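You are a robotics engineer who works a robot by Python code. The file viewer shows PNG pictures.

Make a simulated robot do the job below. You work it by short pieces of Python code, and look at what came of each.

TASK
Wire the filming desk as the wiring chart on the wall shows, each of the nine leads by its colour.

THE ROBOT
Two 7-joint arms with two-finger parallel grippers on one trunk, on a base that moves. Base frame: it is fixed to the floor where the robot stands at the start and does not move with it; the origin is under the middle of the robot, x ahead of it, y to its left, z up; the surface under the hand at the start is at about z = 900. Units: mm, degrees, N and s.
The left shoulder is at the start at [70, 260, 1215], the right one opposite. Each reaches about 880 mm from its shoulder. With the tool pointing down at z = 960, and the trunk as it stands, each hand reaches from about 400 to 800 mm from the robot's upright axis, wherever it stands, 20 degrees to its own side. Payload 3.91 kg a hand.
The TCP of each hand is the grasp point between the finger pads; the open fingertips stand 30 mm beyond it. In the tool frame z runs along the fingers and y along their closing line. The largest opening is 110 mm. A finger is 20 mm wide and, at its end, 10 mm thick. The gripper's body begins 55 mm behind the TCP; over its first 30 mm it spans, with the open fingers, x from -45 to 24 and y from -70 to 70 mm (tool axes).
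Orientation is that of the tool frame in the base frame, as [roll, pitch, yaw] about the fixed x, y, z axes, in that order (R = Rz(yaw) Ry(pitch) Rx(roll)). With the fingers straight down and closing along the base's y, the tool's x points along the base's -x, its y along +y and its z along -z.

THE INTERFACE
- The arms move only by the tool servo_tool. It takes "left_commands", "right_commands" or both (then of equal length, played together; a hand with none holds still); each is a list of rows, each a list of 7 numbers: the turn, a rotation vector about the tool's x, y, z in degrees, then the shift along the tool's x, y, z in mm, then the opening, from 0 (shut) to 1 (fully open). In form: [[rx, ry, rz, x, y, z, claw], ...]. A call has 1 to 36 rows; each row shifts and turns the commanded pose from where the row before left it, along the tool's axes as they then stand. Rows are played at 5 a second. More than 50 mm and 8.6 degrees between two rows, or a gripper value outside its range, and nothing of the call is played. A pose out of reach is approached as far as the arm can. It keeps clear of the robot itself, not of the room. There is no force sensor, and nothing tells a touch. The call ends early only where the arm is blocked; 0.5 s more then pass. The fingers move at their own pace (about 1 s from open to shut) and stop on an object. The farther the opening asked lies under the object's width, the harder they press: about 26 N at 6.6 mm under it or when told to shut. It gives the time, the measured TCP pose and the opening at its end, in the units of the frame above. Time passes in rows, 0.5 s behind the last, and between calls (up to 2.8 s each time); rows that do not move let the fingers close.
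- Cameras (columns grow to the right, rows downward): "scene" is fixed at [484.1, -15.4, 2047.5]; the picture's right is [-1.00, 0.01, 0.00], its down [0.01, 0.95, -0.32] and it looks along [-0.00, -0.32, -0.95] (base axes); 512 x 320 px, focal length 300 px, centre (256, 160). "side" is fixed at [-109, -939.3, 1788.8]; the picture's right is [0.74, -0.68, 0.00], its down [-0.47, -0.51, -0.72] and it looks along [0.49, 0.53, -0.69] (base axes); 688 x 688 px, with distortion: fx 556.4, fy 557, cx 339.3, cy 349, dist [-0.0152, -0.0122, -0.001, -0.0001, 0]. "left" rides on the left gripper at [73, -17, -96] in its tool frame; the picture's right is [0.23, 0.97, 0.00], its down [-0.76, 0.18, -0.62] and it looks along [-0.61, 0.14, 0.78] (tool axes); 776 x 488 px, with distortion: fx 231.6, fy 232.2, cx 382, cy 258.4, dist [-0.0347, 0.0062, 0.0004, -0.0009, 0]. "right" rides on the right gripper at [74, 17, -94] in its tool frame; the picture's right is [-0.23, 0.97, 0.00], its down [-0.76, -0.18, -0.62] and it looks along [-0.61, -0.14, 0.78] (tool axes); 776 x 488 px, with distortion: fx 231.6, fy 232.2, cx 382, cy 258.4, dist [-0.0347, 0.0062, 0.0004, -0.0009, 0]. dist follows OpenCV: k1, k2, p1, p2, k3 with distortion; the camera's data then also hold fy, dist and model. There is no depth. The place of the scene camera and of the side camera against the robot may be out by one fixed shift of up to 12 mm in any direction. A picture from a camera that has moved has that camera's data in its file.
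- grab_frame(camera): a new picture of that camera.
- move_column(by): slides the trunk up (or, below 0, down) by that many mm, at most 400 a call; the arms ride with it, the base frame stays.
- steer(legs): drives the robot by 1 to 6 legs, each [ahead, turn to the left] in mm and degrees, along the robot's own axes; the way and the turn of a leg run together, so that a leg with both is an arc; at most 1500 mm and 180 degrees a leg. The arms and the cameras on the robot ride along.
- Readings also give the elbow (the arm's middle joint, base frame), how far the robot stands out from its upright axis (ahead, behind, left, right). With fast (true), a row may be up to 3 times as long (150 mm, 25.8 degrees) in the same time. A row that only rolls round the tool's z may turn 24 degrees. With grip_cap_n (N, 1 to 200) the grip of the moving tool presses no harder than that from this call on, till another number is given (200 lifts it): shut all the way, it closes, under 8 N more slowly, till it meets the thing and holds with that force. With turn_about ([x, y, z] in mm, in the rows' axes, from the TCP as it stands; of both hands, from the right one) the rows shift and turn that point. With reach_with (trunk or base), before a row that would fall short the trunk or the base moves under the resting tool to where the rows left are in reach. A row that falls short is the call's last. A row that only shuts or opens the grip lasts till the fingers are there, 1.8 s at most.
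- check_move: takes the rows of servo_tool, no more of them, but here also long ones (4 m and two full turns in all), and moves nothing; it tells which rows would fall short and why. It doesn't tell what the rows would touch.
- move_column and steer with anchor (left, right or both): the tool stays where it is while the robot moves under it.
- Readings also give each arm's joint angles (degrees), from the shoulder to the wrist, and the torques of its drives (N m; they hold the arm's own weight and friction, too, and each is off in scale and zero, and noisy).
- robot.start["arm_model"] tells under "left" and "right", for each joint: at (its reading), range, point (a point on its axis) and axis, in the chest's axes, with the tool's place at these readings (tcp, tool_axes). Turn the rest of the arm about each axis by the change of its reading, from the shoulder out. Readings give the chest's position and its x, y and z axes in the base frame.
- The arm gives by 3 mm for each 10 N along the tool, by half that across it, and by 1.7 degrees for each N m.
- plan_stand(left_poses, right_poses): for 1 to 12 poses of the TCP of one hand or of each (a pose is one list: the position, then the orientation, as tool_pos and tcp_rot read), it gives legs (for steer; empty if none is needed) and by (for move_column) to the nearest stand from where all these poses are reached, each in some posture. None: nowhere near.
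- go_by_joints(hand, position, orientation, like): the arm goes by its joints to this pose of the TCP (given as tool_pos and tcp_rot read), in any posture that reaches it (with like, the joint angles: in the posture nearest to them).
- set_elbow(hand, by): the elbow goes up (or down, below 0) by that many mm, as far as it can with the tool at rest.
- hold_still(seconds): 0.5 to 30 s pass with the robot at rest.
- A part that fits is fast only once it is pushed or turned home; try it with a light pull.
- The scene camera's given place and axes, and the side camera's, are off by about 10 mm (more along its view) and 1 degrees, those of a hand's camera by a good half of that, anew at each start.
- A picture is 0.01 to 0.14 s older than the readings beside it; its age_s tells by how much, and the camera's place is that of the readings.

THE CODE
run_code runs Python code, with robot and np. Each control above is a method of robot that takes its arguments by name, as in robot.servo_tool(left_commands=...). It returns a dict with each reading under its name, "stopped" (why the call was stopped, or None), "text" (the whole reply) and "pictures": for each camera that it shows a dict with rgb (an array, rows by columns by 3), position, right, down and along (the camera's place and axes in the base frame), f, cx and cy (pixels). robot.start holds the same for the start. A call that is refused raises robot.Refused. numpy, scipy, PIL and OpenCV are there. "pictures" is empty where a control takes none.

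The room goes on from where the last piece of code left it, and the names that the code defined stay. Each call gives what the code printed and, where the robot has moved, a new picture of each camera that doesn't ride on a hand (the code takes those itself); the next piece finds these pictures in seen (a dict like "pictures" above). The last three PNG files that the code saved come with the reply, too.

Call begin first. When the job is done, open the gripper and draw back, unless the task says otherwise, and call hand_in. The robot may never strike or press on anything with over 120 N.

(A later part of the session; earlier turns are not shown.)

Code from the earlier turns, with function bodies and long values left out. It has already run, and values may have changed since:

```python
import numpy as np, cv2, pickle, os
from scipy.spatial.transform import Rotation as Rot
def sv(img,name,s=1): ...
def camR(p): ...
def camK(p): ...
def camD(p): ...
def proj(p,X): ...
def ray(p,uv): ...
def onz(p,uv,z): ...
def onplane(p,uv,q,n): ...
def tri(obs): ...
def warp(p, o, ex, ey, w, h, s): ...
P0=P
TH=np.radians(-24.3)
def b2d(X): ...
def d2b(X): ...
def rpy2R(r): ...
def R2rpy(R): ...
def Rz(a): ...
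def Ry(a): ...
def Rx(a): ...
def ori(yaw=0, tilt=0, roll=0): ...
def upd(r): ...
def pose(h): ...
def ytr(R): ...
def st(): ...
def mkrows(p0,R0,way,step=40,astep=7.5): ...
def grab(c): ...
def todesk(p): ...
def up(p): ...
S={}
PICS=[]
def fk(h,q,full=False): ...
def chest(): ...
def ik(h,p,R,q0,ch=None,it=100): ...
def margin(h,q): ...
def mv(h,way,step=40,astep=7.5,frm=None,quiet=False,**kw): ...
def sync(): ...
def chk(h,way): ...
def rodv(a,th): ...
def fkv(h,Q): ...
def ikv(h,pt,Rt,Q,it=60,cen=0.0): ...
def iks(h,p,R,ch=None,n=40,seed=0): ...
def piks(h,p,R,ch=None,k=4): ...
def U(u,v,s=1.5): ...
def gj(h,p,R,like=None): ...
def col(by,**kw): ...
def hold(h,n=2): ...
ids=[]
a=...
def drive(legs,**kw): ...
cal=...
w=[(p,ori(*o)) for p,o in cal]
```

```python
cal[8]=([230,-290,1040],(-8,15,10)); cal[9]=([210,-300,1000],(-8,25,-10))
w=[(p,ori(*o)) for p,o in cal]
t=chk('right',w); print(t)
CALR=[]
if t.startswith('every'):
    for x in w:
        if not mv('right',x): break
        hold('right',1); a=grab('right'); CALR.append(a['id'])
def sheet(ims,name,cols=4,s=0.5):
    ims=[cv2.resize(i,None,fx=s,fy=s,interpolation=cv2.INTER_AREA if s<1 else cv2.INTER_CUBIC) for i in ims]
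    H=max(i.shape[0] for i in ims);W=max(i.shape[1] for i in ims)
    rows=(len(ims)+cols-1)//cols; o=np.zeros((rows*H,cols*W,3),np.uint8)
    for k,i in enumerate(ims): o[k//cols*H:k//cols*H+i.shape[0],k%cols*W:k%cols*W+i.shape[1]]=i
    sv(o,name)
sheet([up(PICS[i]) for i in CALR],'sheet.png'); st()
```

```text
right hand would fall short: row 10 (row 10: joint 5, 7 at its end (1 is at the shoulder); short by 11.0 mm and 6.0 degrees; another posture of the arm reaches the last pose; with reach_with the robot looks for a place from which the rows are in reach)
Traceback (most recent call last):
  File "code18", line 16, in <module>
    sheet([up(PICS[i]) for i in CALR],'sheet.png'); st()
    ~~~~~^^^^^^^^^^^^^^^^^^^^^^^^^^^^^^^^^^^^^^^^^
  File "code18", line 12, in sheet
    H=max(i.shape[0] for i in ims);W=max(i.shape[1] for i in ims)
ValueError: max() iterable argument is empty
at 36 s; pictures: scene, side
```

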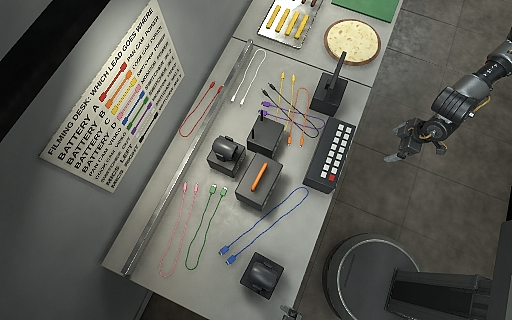

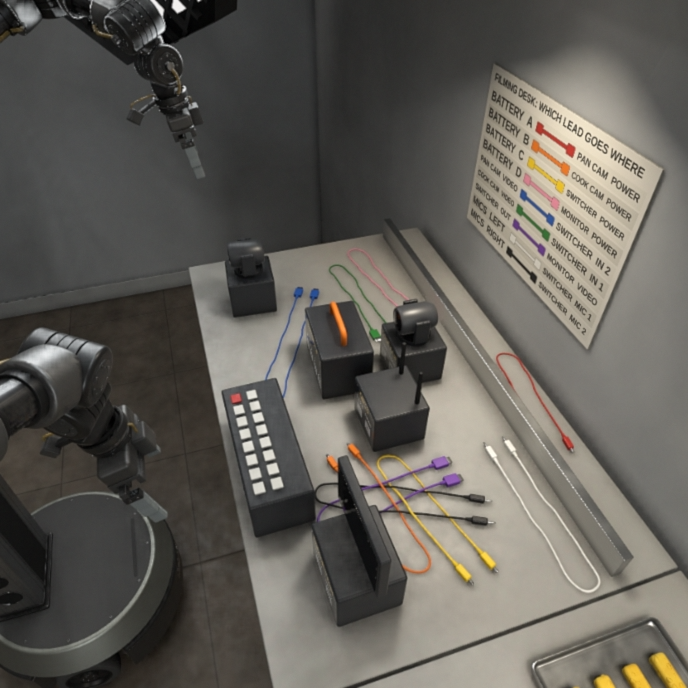

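```python
cal[9]=([210,-320,1000],(0,25,10))
w=[(p,ori(*o)) for p,o in cal]
t=chk('right',w); print(t)
CALR=[]
if t.startswith('every'):
    for x in w:
        if not mv('right',x): break
        hold('right',1); a=grab('right'); CALR.append(a['id'])
    sheet([up(PICS[i]) for i in CALR],'sheet.png'); st()
```

```text
every row is in reach
right at [ 226.4 -341.5 1063.1] err [-3.6 -1.5  3.1] [ 0.1 -0.   0. ] gap 109.9
right at [ 226.3 -341.2 1063.2] err [-3.7 -1.2  3.2] [ 0.1 -0.2  0.1] gap 109.9
right at [ 215.  -300.1 1014.5] err [-5.  -0.1  4.5] [-0.1  0.  -0. ] gap 109.9
right at [ 214.6 -300.2 1014.9] err [-5.4 -0.2  4.9] [ 0.2 -0.  -0. ] gap 109.9
right at [ 195.2 -362.1  994.1] err [-4.8 -2.1  4.1] [ 0.1 -0.2  0.4] gap 109.9
right at [ 195.9 -362.   994.8] err [-4.1 -2.   4.8] [ 0.2 -0.3  0.3] gap 109.9
right at [ 207.3 -430.4 1012.5] err [-2.7 -0.4  2.5] [ 0.  -0.1  0.5] gap 109.9
right at [ 207.5 -429.8 1014.6] err [-2.5  0.2  4.6] [-0.  -0.1  0.5] gap 109.9
right at [ 238.6 -449.7 1053.4] err [-1.4  0.3  3.4] [ 0.1 -0.  -0.1] gap 109.9
right at [ 237.6 -449.1 1053.1] err [-2.4  0.9  3.1] [ 0.1 -0.  -0.1] gap 109.9
right at [ 246.5 -421.2 1082.6] err [-3.5 -1.2  2.6] [-0.1 -0.2  0.1] gap 109.9
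right at [ 247.6 -419.8 1082.4] err [-2.4  0.2  2.4] [ 0.1 -0.   0.1] gap 109.9
right at [ 298.  -379.1 1102.4] err [-2.   0.9  2.4] [0.1 0.1 0.3] gap 109.9
right at [ 297.9 -379.1 1102.4] err [-2.1  0.9  2.4] [-0.   0.1  0.3] gap 109.9
right at [ 287.3 -328.7 1082. ] err [-2.7  1.3  2. ] [0.  0.  0.2] gap 109.9
right at [ 286.2 -328.3 1081.3] err [-3.8  1.7  1.3] [0.  0.  0.2] gap 109.9
right at [ 226.4 -288.6 1042.9] err [-3.6  1.4  2.9] [ 0.1  0.1 -0.2] gap 109.9
right at [ 226.6 -288.3 1042.7] err [-3.4  1.7  2.7] [0.2 0.1 0. ] gap 109.9
right at [ 208.3 -320.2 1002.6] err [-1.7 -0.2  2.6] [-0.  -0.  -0.2] gap 109.9
right at [ 208.6 -319.8 1003.2] err [-1.4  0.2  3.2] [-0.  -0.  -0.2] gap 109.9
right at [ 217.5 -350.7  985. ] err [-2.5 -0.7  0. ] [ 0.  -0.3  0.1] gap 109.9
right at [ 216.5 -350.8  985.9] err [-3.5 -0.8  0.9] [ 0.  -0.4  0.2] gap 109.9
right at [ 212.7 -400.4 1001.1] err [-2.3 -0.4  1.1] [ 0.1  0.1 -0.1] gap 109.9
right at [ 211.3 -328.7 1012. ] err [-3.7  1.3  2. ] [-0.2 -0.   0.3] gap 109.9
right at [ 211.8 -329.  1012.3] err [-3.2  1.   2.3] [-0.2 -0.   0.3] gap 109.9
right at [ 328.3 -327.3 1154.4] err [-1.7  2.7  4.4] [-0.2 -0.   0.3] gap 109.9
right at [ 327.8 -327.3 1154.2] err [-2.2  2.7  4.2] [-0.2 -0.   0.3] gap 109.9
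right at [ 194.7 -351.7 1122.8] err [-5.3 -1.7  2.8] [ 0.  -0.3  0.2] gap 109.9
right at [ 194.7 -351.7 1122.9] err [-5.3 -1.7  2.9] [ 0.  -0.3  0.2] gap 109.9
left [ 339.9  300.3 1258.9] ytr [0.1 9.9 0.2] gap 110.0 q [118.8, 36.2, -120.2, 100.2, -69.0, 11.6, 152.2] elb [ 124.  461. 1570.]
right [ 194.7 -351.7 1122.9] ytr [ 0.2 15.3  0. ] gap 109.9 q [99.4, 58.0, -115.2, 131.8, -68.5, -22.0, 160.0] elb [  61. -566. 1452.]
base [-232.    3.] 0.0 chest z 1427.9 t 67.8 None
at 68 s; pictures: scene, side, sheet.png
```

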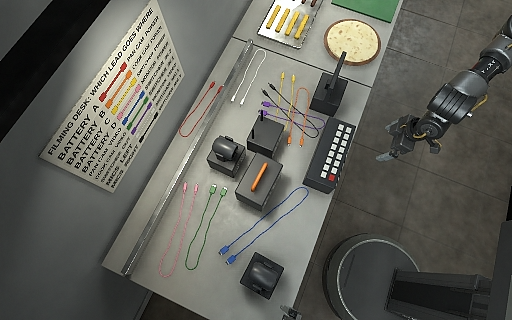

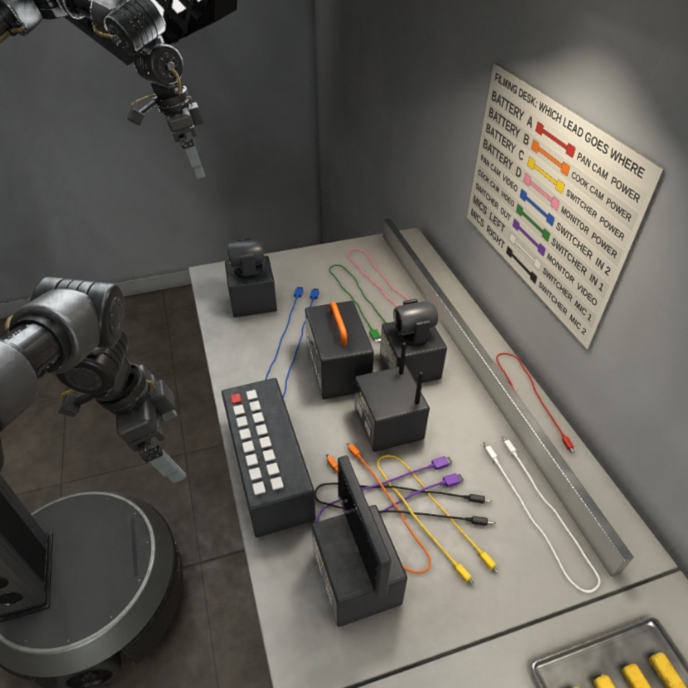

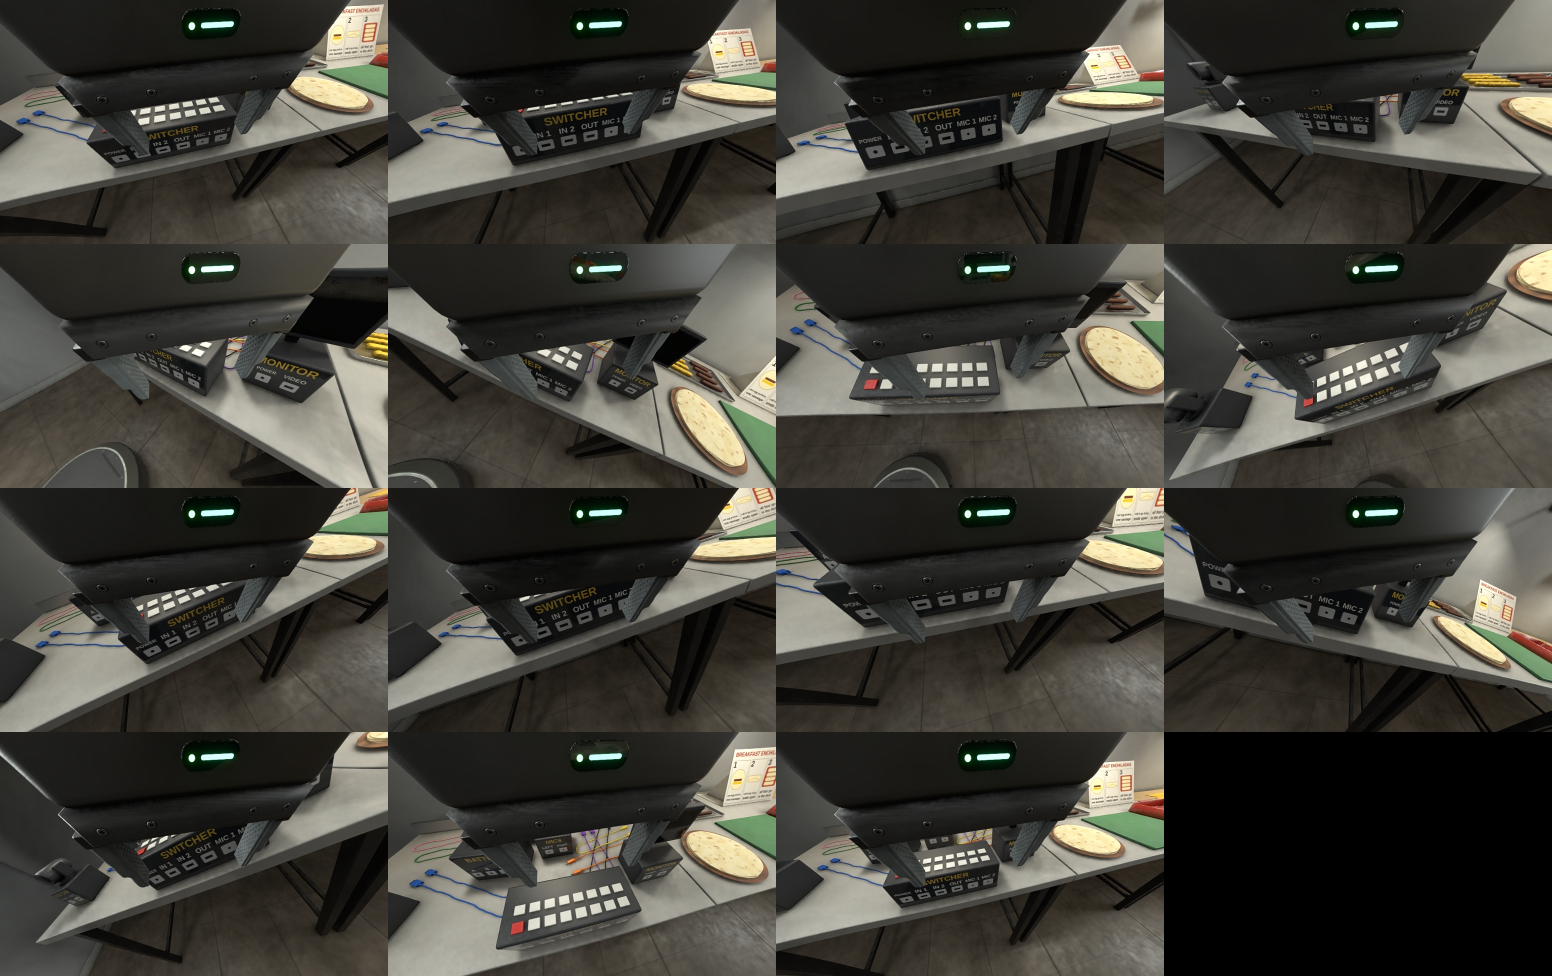

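```python
lib5=r'''
from scipy.optimize import least_squares
from scipy.sparse import lil_matrix
def U(u,v,s=1.5): return (775-((u+.5)/s-.5),487-((v+.5)/s-.5))
POLY={'right':[(0,0),(0,75),(160,215),(190,228),(175,250),(222,300),(217,315),(250,350),(275,355),(370,438),(392,440),(420,467),(448,463),(450,415),(392,330),(742,272),(702,368),(722,405),(742,402),(770,362),(780,358),(840,268),(868,265),(940,160),(930,152),(950,135),(1050,0)],
'left':[(180,0),(232,75),(240,95),(236,105),(312,212),(330,222),(395,325),(412,330),(440,372),(455,374),(473,342),(425,222),(782,272),(720,385),(720,428),(740,434),(775,400),(800,398),(880,305),(900,305),(930,262),(970,210),(945,180),(945,165),(930,148),(960,125),(1058,0)]}
MASK={}
for h in POLY:
    m=np.zeros((488,776),np.uint8); cv2.fillPoly(m,[np.round([U(*p) for p in POLY[h]]).astype(np.int32)],255)
    MASK[h]=255-cv2.dilate(m,np.ones((5,5),np.uint8))
def nomHE(h):
    T=[];Q=[]
    for p in PICS:
        if p['cam']==h and 'raw' not in p:
            tp,tR=p['tcp']; T.append(tR.T@(p['position']-tp)); Q.append(tR.T@camR(p).T)
    return np.mean(T,0),Rot.from_matrix(np.array(Q)).mean().as_matrix(),np.std(T,0)
def setcam(p,he=None,tcp=None):
    t,R=he if he is not None else HE[p['cam']]
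    tp,tR=tcp if tcp is not None else p['tcp']
    q=dict(p); q['position']=tp+tR@t; M=tR@R; q['right'],q['down'],q['along']=M[:,0],M[:,1],M[:,2]
    return q
def gray(p):
    if 'g' not in p: p['g']=cv2.cvtColor(p['rgb'],cv2.COLOR_RGB2GRAY)
    return p['g']
'''
open('lib5.py','w').write(lib5); exec(lib5)
HE0={h:nomHE(h)[:2] for h in('left','right')}; HE=dict(HE0)
print(nomHE('right'),nomHE('left'))
sift=cv2.SIFT_create(contrastThreshold=0.015)
def feats(p):
    if 'kp' not in p:
        g=(255*(gray(p)/255.)**0.6).astype(np.uint8)
        k,d=sift.detectAndCompute(g,cv2.erode(MASK[p['cam']],np.ones((9,9),np.uint8)))
        p['kp']=np.array([x.pt for x in k])-0.25; p['de']=d; p['ks']=np.array([x.size for x in k])
    return p['kp'],p['de']
def rays(p,uv):
    n=cv2.undistortPointsIter(np.array(uv,float).reshape(-1,1,2),camK(p),camD(p),None,None,(3,50,1e-9))[:,0]
    d=np.c_[n,np.ones(len(n))]@camR(p); return d/np.linalg.norm(d,axis=1,keepdims=True)
def tracks(ids,gate=0.02):
    par={}
    def find(x):
        while par.setdefault(x,x)!=x: x=par[x]
        return x
    bf=cv2.BFMatcher()
    for i in ids:
        for j in ids:
            if j<=i: continue
            A,B=setcam(PICS[i]),setcam(PICS[j]); ka,da=feats(PICS[i]);kb,db=feats(PICS[j])
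            m=[(x.queryIdx,x.trainIdx) for x,y in bf.knnMatch(da,db,k=2) if x.distance<0.72*y.distance]
            if not m: continue
            m=np.array(m); ra=rays(A,ka[m[:,0]]); rb=rays(B,kb[m[:,1]])
            nn=np.cross(B['position']-A['position'],ra); nn/=np.linalg.norm(nn,axis=1,keepdims=True)
            ok=(np.abs((nn*rb).sum(1))<gate)&(PICS[i]['ks'][m[:,0]]<10)
            for x,y in m[ok]: par[find((i,x))]=find((j,y))
    g={}
    for x in par: g.setdefault(find(x),[]).append(x)
    out=[]
    for t in g.values():
        if len(t)>=3 and len(set(i for i,_ in t))==len(t):
            ob=[(i,PICS[i]['kp'][k]) for i,k in t]
            X,e=tri([(setcam(PICS[i]),uv) for i,uv in ob])
            if np.nanmax(np.abs(e))<6 and np.isfinite(e).all(): out.append((X,ob))
    return out
T=tracks([7,8,9]+CALR); print(len(T),sum(len(t[1]) for t in T))
```

```text
(array([ 74.7123865 ,  16.57327545, -94.21665892]), array([[-2.27134715e-01, -7.61821726e-01, -6.06660925e-01],
       [ 9.73863131e-01, -1.77263938e-01, -1.42014430e-01],
       [ 6.50573772e-04, -6.23061115e-01,  7.82172886e-01]]), array([0.81853156, 0.94649219, 0.91169383])) (array([ 73.76264072, -18.64704918, -97.86183356]), array([[ 2.26955633e-01, -7.62275642e-01, -6.06157559e-01],
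       [ 9.73905070e-01,  1.77788386e-01,  1.41068084e-01],
       [ 2.35009856e-04, -6.22356116e-01,  7.82734188e-01]]), array([0.23069631, 0.00968855, 1.09936737]))
code20:63: RuntimeWarning: All-NaN slice encountered
  if np.nanmax(np.abs(e))<6 and np.isfinite(e).all(): out.append((X,ob))
470 2056
at 68 s; pictures: none, as the robot has not moved
```

```python
for k in range(3):
    r=robot.grab_frame(camera='right'); p=r['pictures']['right']
    print([k for k in r.keys()]); print(r['text'][:600]); print(p['position'],p['along'],p['age_s'])
print(S['right_tool_pos'],S['right_tcp_rot'])
for i in CALR:
    p=PICS[i]; tp,tR=p['tcp']; print(np.round(tR.T@(p['position']-tp),2), np.round(np.degrees(Rot.from_matrix((tR.T@camR(p).T)@HE0['right'][1].T).as_rotvec()),2))
for k in range(6):
    r=upd(robot.hold_still(seconds=0.5)); q=robot.grab_frame(camera='right')['pictures']['right']
    print(r['time'],r['right_tool_pos'],r['right_tcp_rot'],q['position'],q['along'],r['chest position'])
```

```text
['stopped', 'text', 'taken', 'pictures']
taken
[ -48.7 -347.8 1195.2] [ 0.6643 -0.4514 -0.5958] 0.116
['stopped', 'text', 'taken', 'pictures']
taken
[ -48.7 -347.8 1195.2] [ 0.6643 -0.4514 -0.5958] 0.116
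['stopped', 'text', 'taken', 'pictures']
taken
[ -48.7 -347.8 1195.2] [ 0.6643 -0.4514 -0.5958] 0.116
[32.7, -400.7, 1122.9] [-180.0, 15.3, 155.9]
[ 73.64  17.72 -93.39] [0.03 0.07 0.07]
[ 75.1   16.02 -93.22] [ 0.07 -0.03  0.02]
[ 74.59  17.87 -92.45] [ 0.05  0.07 -0.12]
[ 74.1   15.87 -94.02] [ 0.   -0.12  0.09]
[ 75.87  16.34 -94.95] [ 0.08 -0.01  0.01]
[ 74.14  18.28 -94.81] [ 0.08 -0.08 -0.11]
[ 75.22  17.69 -93.86] [-0.02 -0.08  0.03]
[ 73.8   17.5  -95.58] [ 0.   -0.15 -0.06]
[ 73.42  16.01 -93.73] [-0.05  0.03  0.07]
[ 74.93  14.78 -94.48] [-0.1   0.05 -0.1 ]
[ 75.21  16.32 -94.5 ] [-0.15 -0.05  0.08]
[ 74.75  16.95 -95.75] [0.04 0.04 0.03]
[ 73.86  16.06 -94.87] [-0.05 -0.16 -0.05]
[ 75.41  15.98 -94.29] [ 0.06  0.21 -0.03]
[ 73.43  15.05 -95.04] [-0.03  0.1  -0.07]
68.3 [32.6, -400.6, 1123.0] [-180.0, 15.3, 155.9] [ -48.8 -347.7 1195.3] [ 0.6643 -0.4513 -0.5957] [-213.1, 95.4, 1427.9]
68.8 [32.8, -400.6, 1122.9] [-179.9, 15.3, 155.9] [ -48.6 -347.6 1195.2] [ 0.6643 -0.4513 -0.5959] [-212.9, 95.4, 1427.9]
69.3 [32.9, -400.6, 1122.9] [-179.9, 15.3, 155.9] [ -48.5 -347.7 1195.2] [ 0.6642 -0.4513 -0.5959] [-212.8, 95.4, 1427.9]
69.8 [32.8, -400.6, 1122.9] [-179.9, 15.3, 155.9] [ -48.6 -347.7 1195.2] [ 0.6642 -0.4513 -0.5959] [-212.8, 95.4, 1427.9]
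70.3 [32.8, -400.6, 1122.9] [-179.9, 15.3, 155.9] [ -48.6 -347.7 1195.2] [ 0.6642 -0.4513 -0.5959] [-212.8, 95.4, 1427.9]
70.8 [32.8, -400.6, 1122.9] [-179.9, 15.3, 155.9] [ -48.6 -347.7 1195.2] [ 0.6642 -0.4513 -0.5959] [-212.8, 95.4, 1427.9]
at 71 s; pictures: scene, side
```

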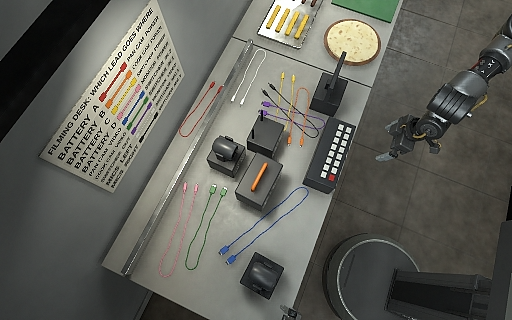

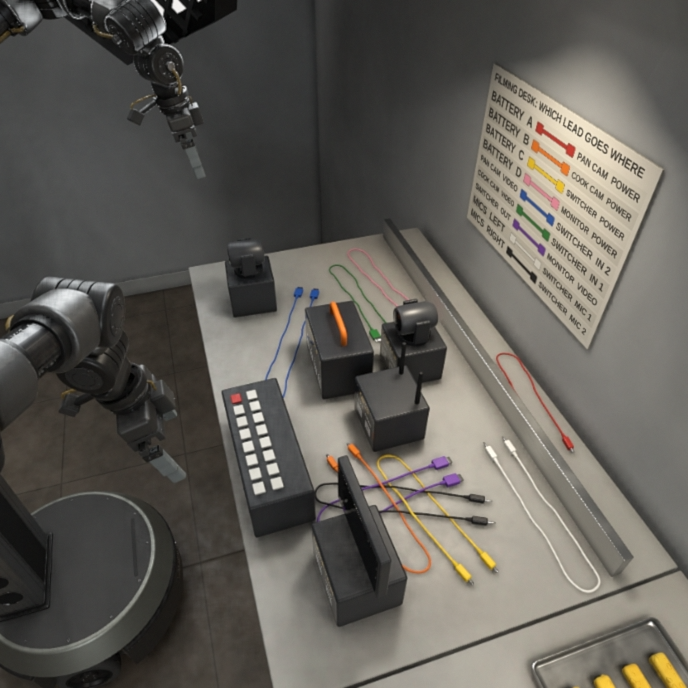

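```python
def BA(T,src='cam',free=True,sp=1.0,sr=0.1,intr=False,verbose=True):
    ids=sorted(set(i for t in T for i,_ in t[1])); ix={i:k for k,i in enumerate(ids)}
    cams=sorted(set(PICS[i]['cam'] for i in ids)); cx={c:k for k,c in enumerate(cams)}
    C0=[];R0=[]
    for i in ids:
        p=PICS[i] if src=='cam' else setcam(PICS[i],HE0[PICS[i]['cam']])
        C0.append(p['position']);R0.append(Rot.from_matrix(camR(p).T).as_matrix())
    C0=np.array(C0);R0=np.array(R0); cc=np.array([cx[PICS[i]['cam']] for i in ids])
    oi=np.array([ix[i] for t in T for i,_ in t[1]]); ok=np.array([k for k,t in enumerate(T) for _ in t[1]]); uv=np.array([u for t in T for _,u in t[1]])
    X0=np.array([t[0] for t in T]); n=len(ids); ng=12*len(cams)
    p=PICS[ids[0]]; K=camK(p); D=camD(p)
    def unpack(x):
        g=x[:ng].reshape(-1,12); d=x[ng:ng+6*n].reshape(n,6)*(1 if free else 0); X=x[ng+6*n:].reshape(-1,3)
        C=C0+np.einsum('nij,nj->ni',R0,g[cc,:3])+d[:,:3]
        R=Rot.from_rotvec(np.radians(d[:,3:])).as_matrix()@R0@Rot.from_rotvec(np.radians(g[cc,3:6])).as_matrix()
        return g,d,X,C,R
    def res(x):
        g,d,X,C,R=unpack(x)
        c=np.einsum('nji,nj->ni',R[oi],X[ok]-C[oi]); a=c[:,0]/c[:,2]; b=c[:,1]/c[:,2]; r2=a*a+b*b
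        gi=g[cc[oi],6:]*(1 if intr else 0)
        f=1+(D[0]+gi[:,4]*.01)*r2+(D[1]+gi[:,5]*.01)*r2*r2
        xd=a*f+2*D[2]*a*b+D[3]*(r2+2*a*a); yd=b*f+D[2]*(r2+2*b*b)+2*D[3]*a*b
        e=np.c_[(K[0,0]+gi[:,0])*xd+K[0,2]+gi[:,2],(K[1,1]+gi[:,1])*yd+K[1,2]+gi[:,3]]-uv
        e=e/0.3; s=np.sqrt((e*e).sum(1))+1e-9; w=np.sqrt(np.log1p(s*s/2)*2)/s
        dd=x[ng:ng+6*n].reshape(n,6)
        return np.r_[(e*w[:,None]).ravel(),(dd/np.array([sp]*3+[sr]*3)).ravel(),x[:ng]/10],e*0.3
    x=np.r_[np.zeros(ng+6*n),X0.ravel()]
    import scipy.sparse as sps, scipy.sparse.linalg as spl
    m=len(uv); lam=1e-3
    for it in range(40):
        r,e=res(x); rows=[];cols=[];vals=[]
        for k in range(ng):
            y=x.copy();y[k]+=1e-4;dr=(res(y)[0]-r)/1e-4;nz=np.nonzero(dr)[0];rows.append(nz);cols.append(np.full(len(nz),k));vals.append(dr[nz])
        for k in range(6):
            y=x.copy();y[ng+k:ng+6*n:6]+=1e-4;dr=(res(y)[0]-r)/1e-4
            rows+= [np.arange(2*m),2*m+np.arange(n)*6+k];cols+=[ng+6*np.repeat(oi,2)+k,ng+np.arange(n)*6+k];vals+=[dr[:2*m],dr[2*m+np.arange(n)*6+k]]
        for k in range(3):
            y=x.copy();y[ng+6*n+k::3]+=1e-4;dr=(res(y)[0]-r)/1e-4
            rows.append(np.arange(2*m));cols.append(ng+6*n+3*np.repeat(ok,2)+k);vals.append(dr[:2*m])
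        J=sps.csr_matrix((np.concatenate(vals),(np.concatenate(rows),np.concatenate(cols))),shape=(len(r),len(x)))
        A=(J.T@J).tocsc(); gr=J.T@r
        while True:
            dx=-spl.spsolve(A+lam*sps.diags(A.diagonal()+1e-6),gr)
            c1=(res(x+dx)[0]**2).sum()
            if c1<(r**2).sum() or lam>1e4: break
            lam*=10
        x=x+dx; lam=max(lam/10,1e-9)
        if (r**2).sum()-c1<0.01 and lam<1e-6: break
    g,d,X,C,R=unpack(x); r,e=res(x)
    sd_=np.sqrt([spl.spsolve(A+1e-9*sps.eye(len(x)),np.eye(1,len(x),k)[0])[k] for k in range(ng)])
    if verbose: print(src,'free',free,'cost',round((r**2).sum()),'med',np.round(np.median(np.linalg.norm(e,axis=1)),3),'\n g',np.round(g,2),'\n sd',np.round(sd_,2),'\n d rms',np.round(np.sqrt((d**2).mean(0)),2))
    return dict(g=g,d=d,X=X,C=C,R=R,ids=ids,e=e,cams=cams)
B1=BA(T,'cam',False);B2=BA(T,'cam',True);B3=BA(T,'tcp',False);B4=BA(T,'tcp',True); B5=BA(T,'cam',True,intr=True)
```

```text
cam free False cost 4670 med 0.443 
 g [[-0.11 11.22  3.47 -0.15 -0.17 -0.42  0.    0.    0.    0.    0.    0.  ]] 
 sd [ 0.16  0.16  0.16  0.01  0.02  0.01 10.   10.   10.   10.   10.   10.  ] 
 d rms [0. 0. 0. 0. 0. 0.]
cam free True cost 2457 med 0.167 
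 g [[-0.86  9.86  3.04 -0.21  0.01 -0.38  0.    0.    0.    0.    0.    0.  ]] 
 sd [ 0.87  0.9   1.46  0.08  0.08  0.09 10.   10.   10.   10.   10.   10.  ] 
 d rms [0.61 0.65 0.45 0.06 0.07 0.06]
tcp free False cost 5244 med 0.52 
 g [[ 2.200e-01  1.106e+01 -1.400e+00 -3.000e-02 -1.000e-02 -5.000e-01
   0.000e+00  0.000e+00  0.000e+00  0.000e+00  0.000e+00  0.000e+00]] 
 sd [ 0.16  0.17  0.17  0.01  0.02  0.01 10.   10.   10.   10.   10.   10.  ] 
 d rms [0. 0. 0. 0. 0. 0.]
tcp free True cost 2352 med 0.165 
 g [[-0.66 10.21  0.37 -0.09  0.03 -0.47  0.    0.    0.    0.    0.    0.  ]] 
 sd [ 0.87  0.9   1.45  0.08  0.07  0.08 10.   10.   10.   10.   10.   10.  ] 
 d rms [0.55 0.51 0.58 0.05 0.07 0.06]
cam free True cost 2486 med 0.164 
 g [[-1.06  9.51  2.64 -0.17 -0.01 -0.38 -0.14 -0.05 -0.28 -0.43 -0.01 -0.01]] 
 sd [0.89 0.91 1.48 0.08 0.08 0.09 0.33 0.32 0.24 0.22 0.06 0.01] 
 d rms [0.62 0.66 0.46 0.06 0.07 0.05]
at 71 s; pictures: none, as the robot has not moved
```

```python
def fuse(p):
    # mean of the TCP reading and the TCP implied by the camera's given place
    h=p['cam']; t,R=HE0[h]; Rc=Rot.from_matrix(camR(p).T).as_matrix()@R.T; pc=p['position']-Rc@t
    tp,tR=p['tcp']
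    return (tp+pc)/2, Rot.from_matrix(np.array([Rc,tR])).mean().as_matrix()
def setcam(p,he=None,tcp=None):
    t,R=he if he is not None else HE[p['cam']]
    if tcp is None and he is None and 'ref' in p:
        q=dict(p); q['position'],M=p['ref']; q['right'],q['down'],q['along']=M[:,0],M[:,1],M[:,2]; return q
    tp,tR=tcp if tcp is not None else fuse(p)
    q=dict(p); q['position']=tp+tR@t; M=tR@R; q['right'],q['down'],q['along']=M[:,0],M[:,1],M[:,2]
    return q
def applyBA(B,ref=True):
    for k,h in enumerate(B['cams']):
        g=B['g'][k]; t,R=HE0[h]; HE[h]=(t+R@g[:3],R@Rot.from_rotvec(np.radians(g[3:6])).as_matrix()); print(h,np.round(HE[h][0],2))
    if ref:
        for i,C,R in zip(B['ids'],B['C'],B['R']): PICS[i]['ref']=(C,R)
B=BA(T,'tcp',True,0.45,0.045); applyBA(B)
mv('right',[([330,-350,1230],ori(0,0))])
drive([[190,0]])
w=[([500,-380,1230],ori(0,-15)),([600,-250,1200],ori(0,-15)),([600,-450,1200],ori(0,-15))]
print(chk('right',w)); st()
```

```text
tcp free True cost 2307 med 0.163 
 g [[-0.56 10.01  1.52 -0.17 -0.06 -0.49  0.    0.    0.    0.    0.    0.  ]] 
 sd [ 0.44  0.45  0.71  0.04  0.04  0.05 10.   10.   10.   10.   10.   10.  ] 
 d rms [0.34 0.33 0.35 0.04 0.04 0.02]
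right [ 66.29  14.03 -99.26]
right at [ 325.6 -348.8 1232.3] err [-4.4  1.2  2.3] [-0.2 -0.1  0.4] gap 109.9
base [-56.   2.] 0.3 stopped in leg 1: the robot was blocked; the commanded pose is now the measured one
right hand would fall short: row 2, 3 (row 2: joint 3 at its end (1 is at the shoulder); short by 32.0 mm and 0.0 degrees; another posture of the arm reaches the last pose; with reach_with the robot looks for a place from which the rows are in reach)
left [ 517.7  301.3 1259.4] ytr [0.2 9.9 0.2] gap 110.0 q [119.2, 36.2, -120.1, 100.1, -69.3, 12.0, 152.2] elb [ 303.  461. 1569.]
right [ 505.6 -348.9 1233.3] ytr [ 0.5  0.1 -0.2] gap 109.9 q [116.1, 38.2, -122.3, 92.5, -73.9, 19.3, 140.8] elb [ 307. -473. 1546.]
base [-56.   2.] 0.3 chest z 1424.2 t 75.5 stopped in leg 1: the robot was blocked; the commanded pose is now the measured one
at 75 s; pictures: scene, side
```

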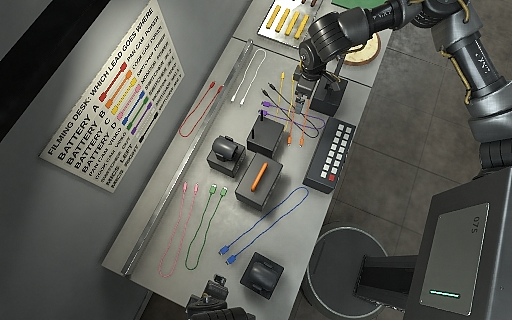

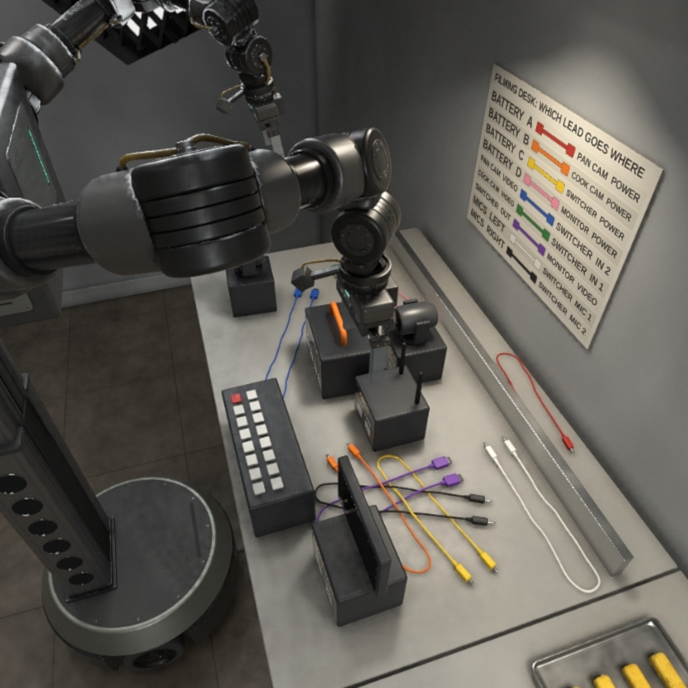

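```python
w=[([500,-330,1330],ori(50,30)),([520,-230,1420],ori(80,70))]
t=chk('right',w); print(t)
if t.startswith('every'):
    mv('right',w); a=grab('right'); sv(up(a),'a.png',1.5)
    drive([[-120,0]]); b=grab('right'); sv(up(b),'b.png',1.5)
sv(seen['side']['rgb'][:200,:350],'c.png',4)
```

```text
every row is in reach
right at [ 521.2 -229.9 1420.2] err [1.2 0.1 0.2] [-0.2  0.3  0.1] gap 109.9
base [-176.    0.] 0.1 None
at 81 s; pictures: scene, side, a.png, b.png, c.png
```

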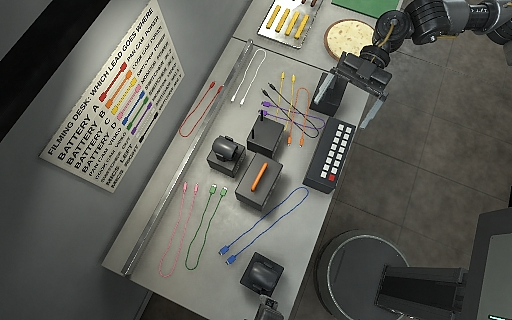

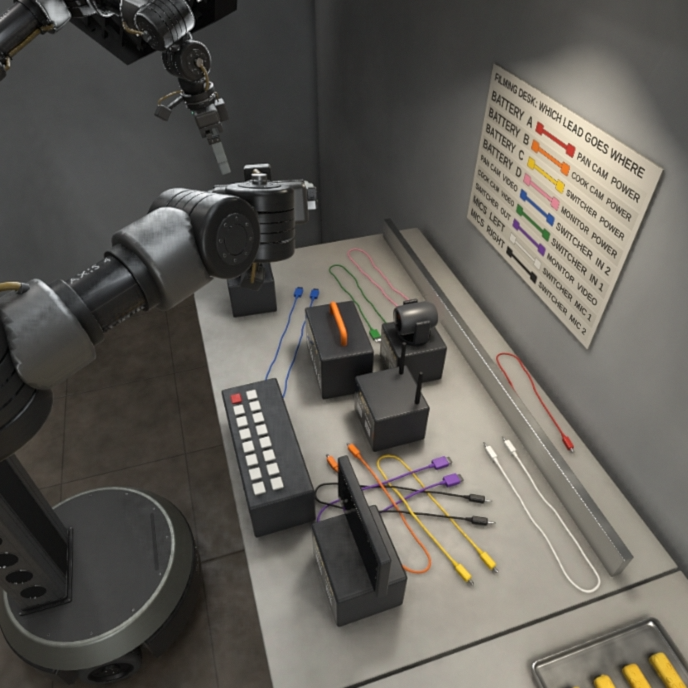

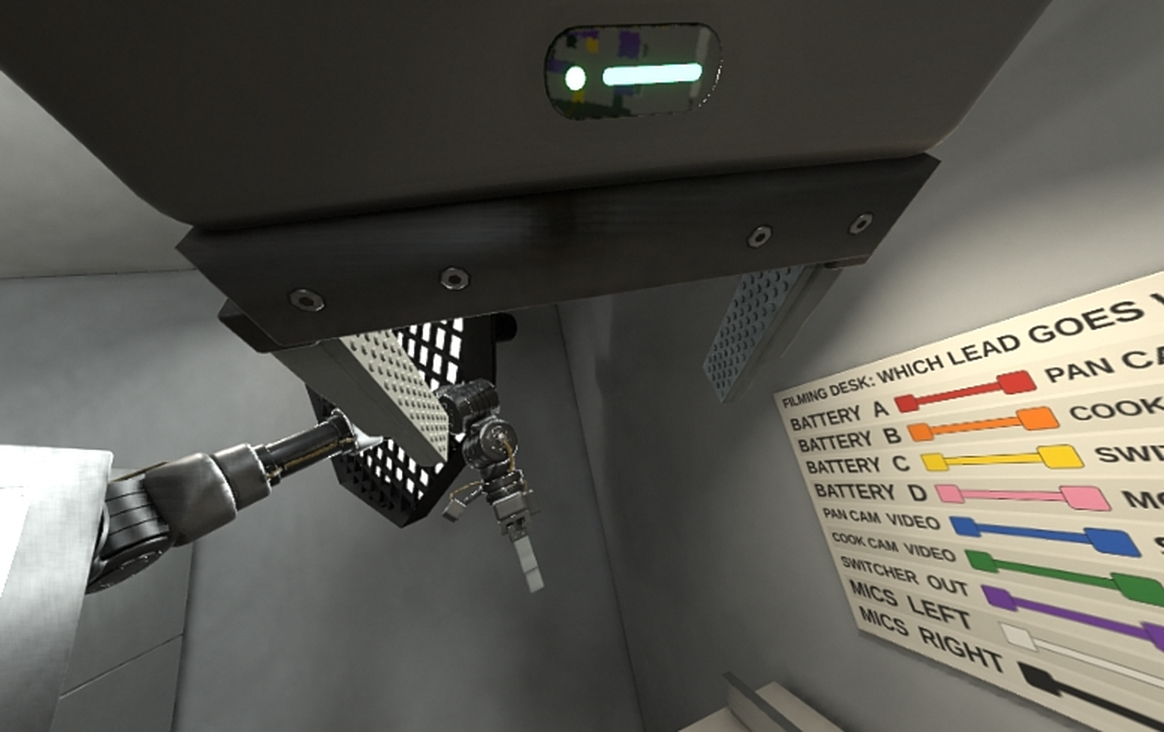

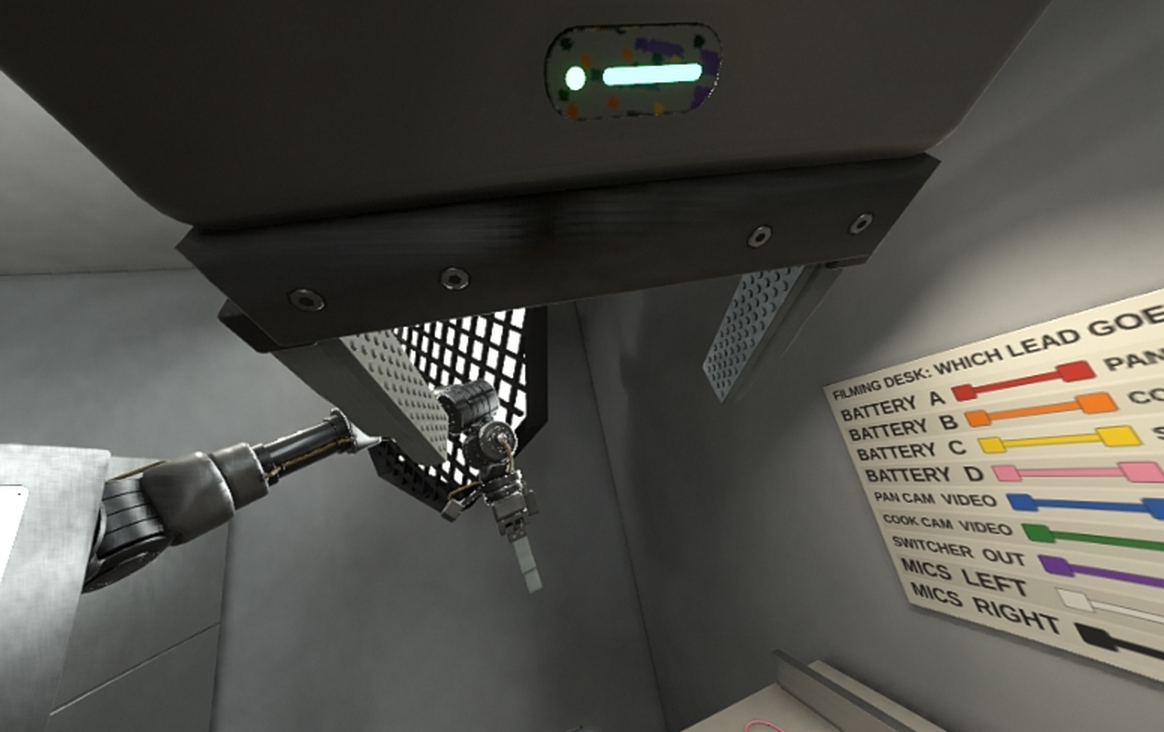

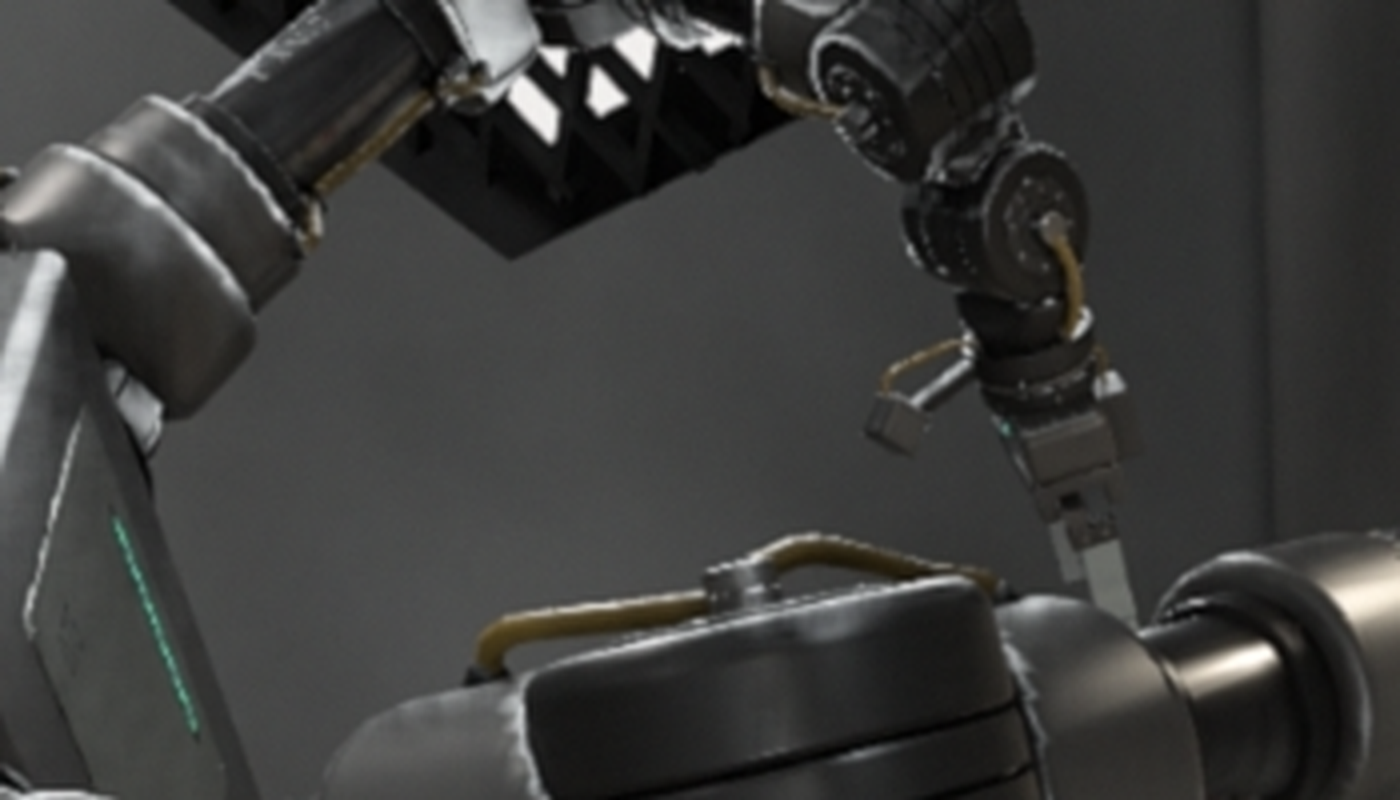

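```python
mv('right',[([400,-330,1330],ori(40,30)),([380,-330,1260],ori(0,5))])
mv('left',[([380,200,1240],ori(0,10))])
drive([[0,40],[-265,0],[0,-40]]); st()
```

```text
right at [ 386.7 -331.3 1258.6] err [ 6.7 -1.3 -1.4] [-0.  -0.   0.2] gap 109.9
left at [ 385.   200.5 1238.4] err [ 5.   0.5 -1.6] [0.3 0.1 0.2] gap 110.0
base [-380. -166.] -0.1 None
left [ 183.8   28.6 1238.9] ytr [-0.1  9.9  0.3] gap 110.0 q [115.1, 25.2, -115.6, 103.1, -68.7, 9.2, 166.6] elb [  22.  225. 1563.]
right [ 181.5 -502.  1259.3] ytr [-0.1  5.   0.2] gap 109.9 q [118.3, 38.9, -118.7, 96.8, -74.3, 16.4, 145.4] elb [ -32. -646. 1555.]
base [-380. -166.] -0.1 chest z 1422.7 t 91.5 None
at 92 s; pictures: scene, side
```

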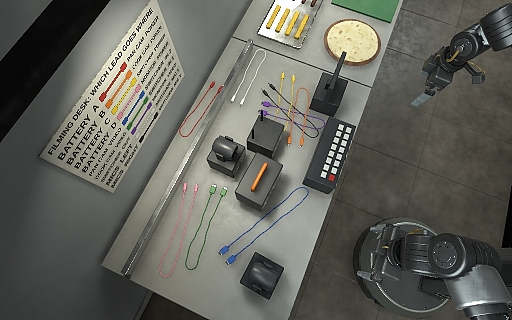

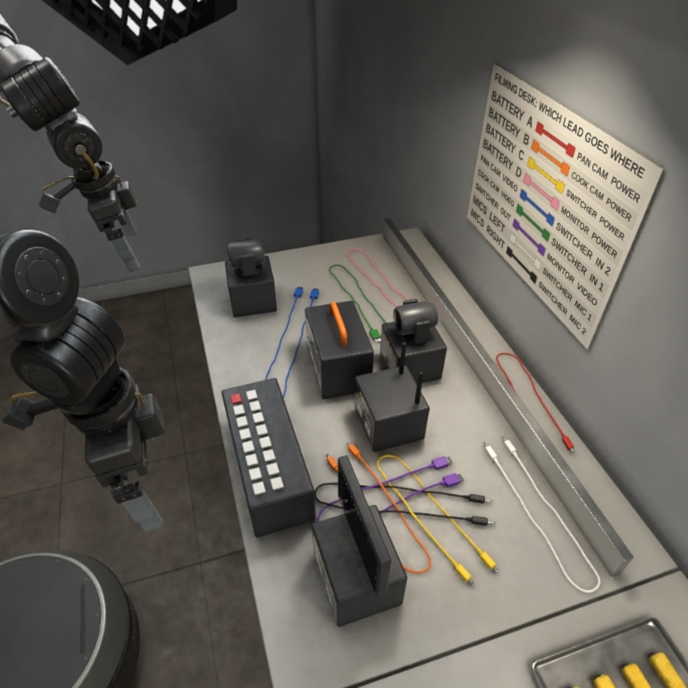

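```python
drive([[140,0]])
cal=[([300,-20,1150],(0,10,0)),([260,40,1060],(0,10,0)),([260,30,1000],(0,30,0)),([240,-120,1010],(-35,20,0)),([220,-170,1010],(-20,20,0)),([250,-140,1060],(-50,10,0)),([300,-190,1100],(-30,-10,0)),
([290,-120,1100],(-20,0,-20)),([250,-80,1050],(-15,10,20)),([330,-20,1000],(-10,20,0)),([370,-20,1040],(-20,5,-15)),([340,0,1080],(-5,15,20)),([250,120,1010],(0,20,0)),([240,200,1000],(0,20,0)),([230,260,1010],(-25,20,0)),([250,200,1080],(5,5,0))]
w=[(p,ori(*o)) for p,o in cal]
t=chk('left',w); print(t)
CALL=[]
if t.startswith('every'):
    for x in w:
        if not mv('left',x): break
        a=grab('left'); CALL.append(a['id'])
    sheet([up(PICS[i]) for i in CALL],'sheet.png'); st()
```

```text
base [-237. -170.] -0.1 None
left hand would fall short: row 9 (row 9: joint 5, 7 at its end (1 is at the shoulder); short by 4.0 mm and 2.0 degrees; another posture of the arm reaches the last pose; with reach_with the robot looks for a place from which the rows are in reach)
at 94 s; pictures: scene, side
```

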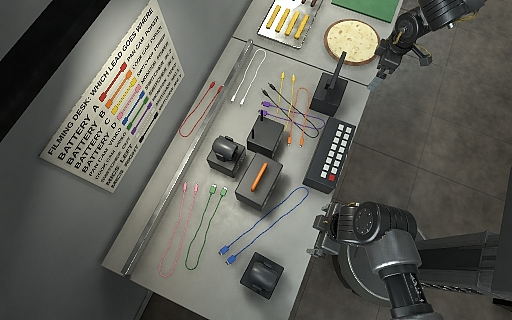

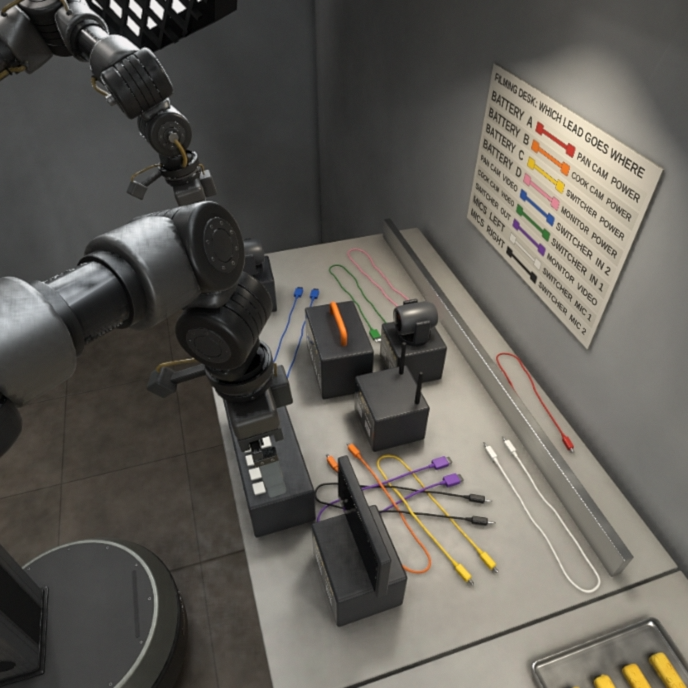

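```python
sd=todesk(P0['side']); sc=todesk(P0['scene'])
def SC(u,v): return (sc,((u+.5)/3-.5,(v+.5)/3-.5))
def SD(u,v): return (sd,(190+(u+.5)/3-.5,200+(v+.5)/3-.5))
def HP(i,u,v,s=1.5): return (setcam(PICS[i]),U(u,v,s))
print([(p['id'],p['cam']) for p in PICS[:10]])
def pt(name,*obs):
    X,e=tri(list(obs)); print(name,np.round(X,1),e); return X
pt('pan top FR',SC(852,803),SD(125,268))
pt('pan top BR',SC(770,757),SD(253,250))
pt('bat top FR',SC(848,497),SD(395,478),HP(0,527,612))
pt('bat top BR',SC(768,460),SD(548,455),HP(0,541,548))
pt('bat top FL',SC(783,612),SD(347,326),HP(0,377,603))
pt('mics top FR',SC(852,378),SD(550,660),HP(0,665,598))
pt('mics top BR',SC(785,346),SD(717,625),HP(0,661,531))
pt('mics top FL',SC(812,456),SD(497,530),HP(0,560,597))
pt('cook top BR',SC(665,415),SD(768,440))
pt('cook top FL',SC(697,512),SD(577,372),HP(0,495,532))
pt('sw top FL',SC(990,568),SD(97,572),HP(8,143,452))
pt('sw top FR',SC(1067,378),SD(182,918),HP(8,665,352))
for n,uv in [('pan',[(770,757),(852,803),(808,895),(722,848)]),('cook',[(622,475),(697,512),(737,448)]),('bat',[(708,572),(783,612),(848,497),(768,460)])]:
    print(n,[np.round(onz(*SC(*u),1010)) for u in uv])
```

```text
[(0, 'right'), (1, 'right'), (2, 'left'), (3, 'right'), (4, 'right'), (5, 'left'), (6, 'right'), (7, 'right'), (8, 'right'), (9, 'right')]
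pan top FR [364.5 164.8 994.9] [[-2.2, -1.4], [-3.6, 0.1]]
pan top BR [465.6 156.3 994. ] [[-1.8, -1.2], [-3.1, 0.3]]
bat top FR [ 498.4 -167.7 1021.4] [[-0.3, -4.6], [3.0, 5.5], [16.3, -4.0]]
bat top BR [ 601.1 -165.2 1014.1] [[-0.0, -1.7], [0.8, 3.5], [5.5, 0.3]]
bat top FL [ 509.     5.  1018.1] [[-0.2, -0.3], [0.1, 2.4], [2.6, 1.6]]
mics top FR [ 546.5 -319.9 1001. ] [[1.1, -2.5], [1.9, 3.9], [9.5, -0.3]]
mics top BR [ 647.5 -324.  1001.8] [[-0.3, -2.2], [-1.5, 3.4], [4.8, 0.2]]
mics top FL [ 554.2 -199.6  990.3] [[0.4, -1.3], [1.2, 3.9], [6.2, 1.4]]
cook top BR [ 752.5 -171.7  995.3] [[-1.5, -1.3], [-3.6, 1.1]]
cook top FL [656.8 -72.1 993.3] [[-0.4, -0.9], [-0.5, 3.9], [3.2, 2.0]]
sw top FL [ 300.9 -147.3  987.5] [[0.3, 0.3], [1.8, 2.2], [9.3, 0.2]]
sw top FR [ 294.  -422.5 1003.4] [[0.8, -1.2], [-2.4, 5.2], [14.0, 3.5]]
pan [array([ 458.,  158., 1010.]), array([ 358.,  166., 1010.]), array([ 366.,  269., 1010.]), array([ 468.,  264., 1010.])]
cook [array([ 755.,  -72., 1010.]), array([ 651.,  -66., 1010.]), array([ 640., -160., 1010.])]
bat [array([ 608.,   -4., 1010.]), array([ 508.,    4., 1010.]), array([ 491., -156., 1010.]), array([ 599., -161., 1010.])]
at 94 s; pictures: none, as the robot has not moved
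```

```python
cal[8]=([250,-60,1050],(-25,10,12))
w=[(p,ori(*o)) for p,o in cal]
t=chk('left',w); print(t)
CALL=[]
if t.startswith('every'):
    for x in w:
        if not mv('left',x): break
        a=grab('left'); CALL.append(a['id'])
    sheet([up(PICS[i]) for i in CALL],'sheet.png'); st()
```

```text
every row is in reach
left at [ 301.8  -20.1 1153.6] err [ 1.8 -0.1  3.6] [-0.3 -0.1 -0.2] gap 110.0
left at [ 261.5   39.6 1060.9] err [ 1.5 -0.4  0.9] [-0.3 -0.1 -0.2] gap 110.0
left at [ 262.2   30.6 1000. ] err [2.2 0.6 0. ] [-0.3  0.1  0.1] gap 110.0
left at [ 240.1 -119.6 1008.6] err [ 0.1  0.4 -1.4] [-0.1 -0.1 -0. ] gap 110.0
left at [ 218.6 -170.9 1008.6] err [-1.4 -0.9 -1.4] [-0.3  0.1 -0. ] gap 110.0
left at [ 251.2 -140.  1060.3] err [ 1.2 -0.   0.3] [-0.2  0.2 -0.2] gap 110.0
left at [ 301.9 -189.2 1101.9] err [1.9 0.8 1.9] [-0.3 -0.1 -0.2] gap 110.0
left at [ 292.8 -116.2 1100.3] err [2.8 3.8 0.3] [-0.1  0.1  0.2] gap 110.0
left at [ 250.9  -59.7 1049.2] err [ 0.9  0.3 -0.8] [-0.1  0.  -0. ] gap 110.0
left at [ 331.3  -19.6 1001.1] err [1.3 0.4 1.1] [-0.2  0.2 -0.2] gap 110.0
left at [ 370.8  -20.4 1039.8] err [ 0.8 -0.4 -0.2] [-0.   0.1  0.2] gap 110.0
left at [ 3.4140e+02 -3.0000e-01  1.0795e+03] err [ 1.4 -0.3 -0.5] [-0.2 -0.1  0. ] gap 110.0
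left at [ 249.3  121.4 1008.2] err [-0.7  1.4 -1.8] [-0.2 -0.2  0.3] gap 110.0
left at [241.8 198.9 999.3] err [ 1.8 -1.1 -0.7] [-0.1 -0.   0.2] gap 110.0
left at [ 232.3  260.5 1009.6] err [ 2.3  0.5 -0.4] [ 0.  -0.   0.2] gap 110.0
left at [ 251.   199.1 1080.3] err [ 1.  -0.9  0.3] [-0.1 -0.   0.3] gap 110.0
left [ 251.   199.1 1080.3] ytr [ 5.3  5.  -0.1] gap 110.0 q [94.6, 50.9, -115.9, 107.8, -65.4, -8.2, 150.8] elb [  98.  366. 1435.]
right [ 320.9 -501.2 1259.1] ytr [0.1 4.9 0. ] gap 109.9 q [117.8, 38.9, -119.1, 97.0, -73.6, 15.9, 145.6] elb [ 112. -646. 1563.]
base [-237. -170.] -0.1 chest z 1428.9 t 118.6 None
at 119 s; pictures: scene, side, sheet.png
```

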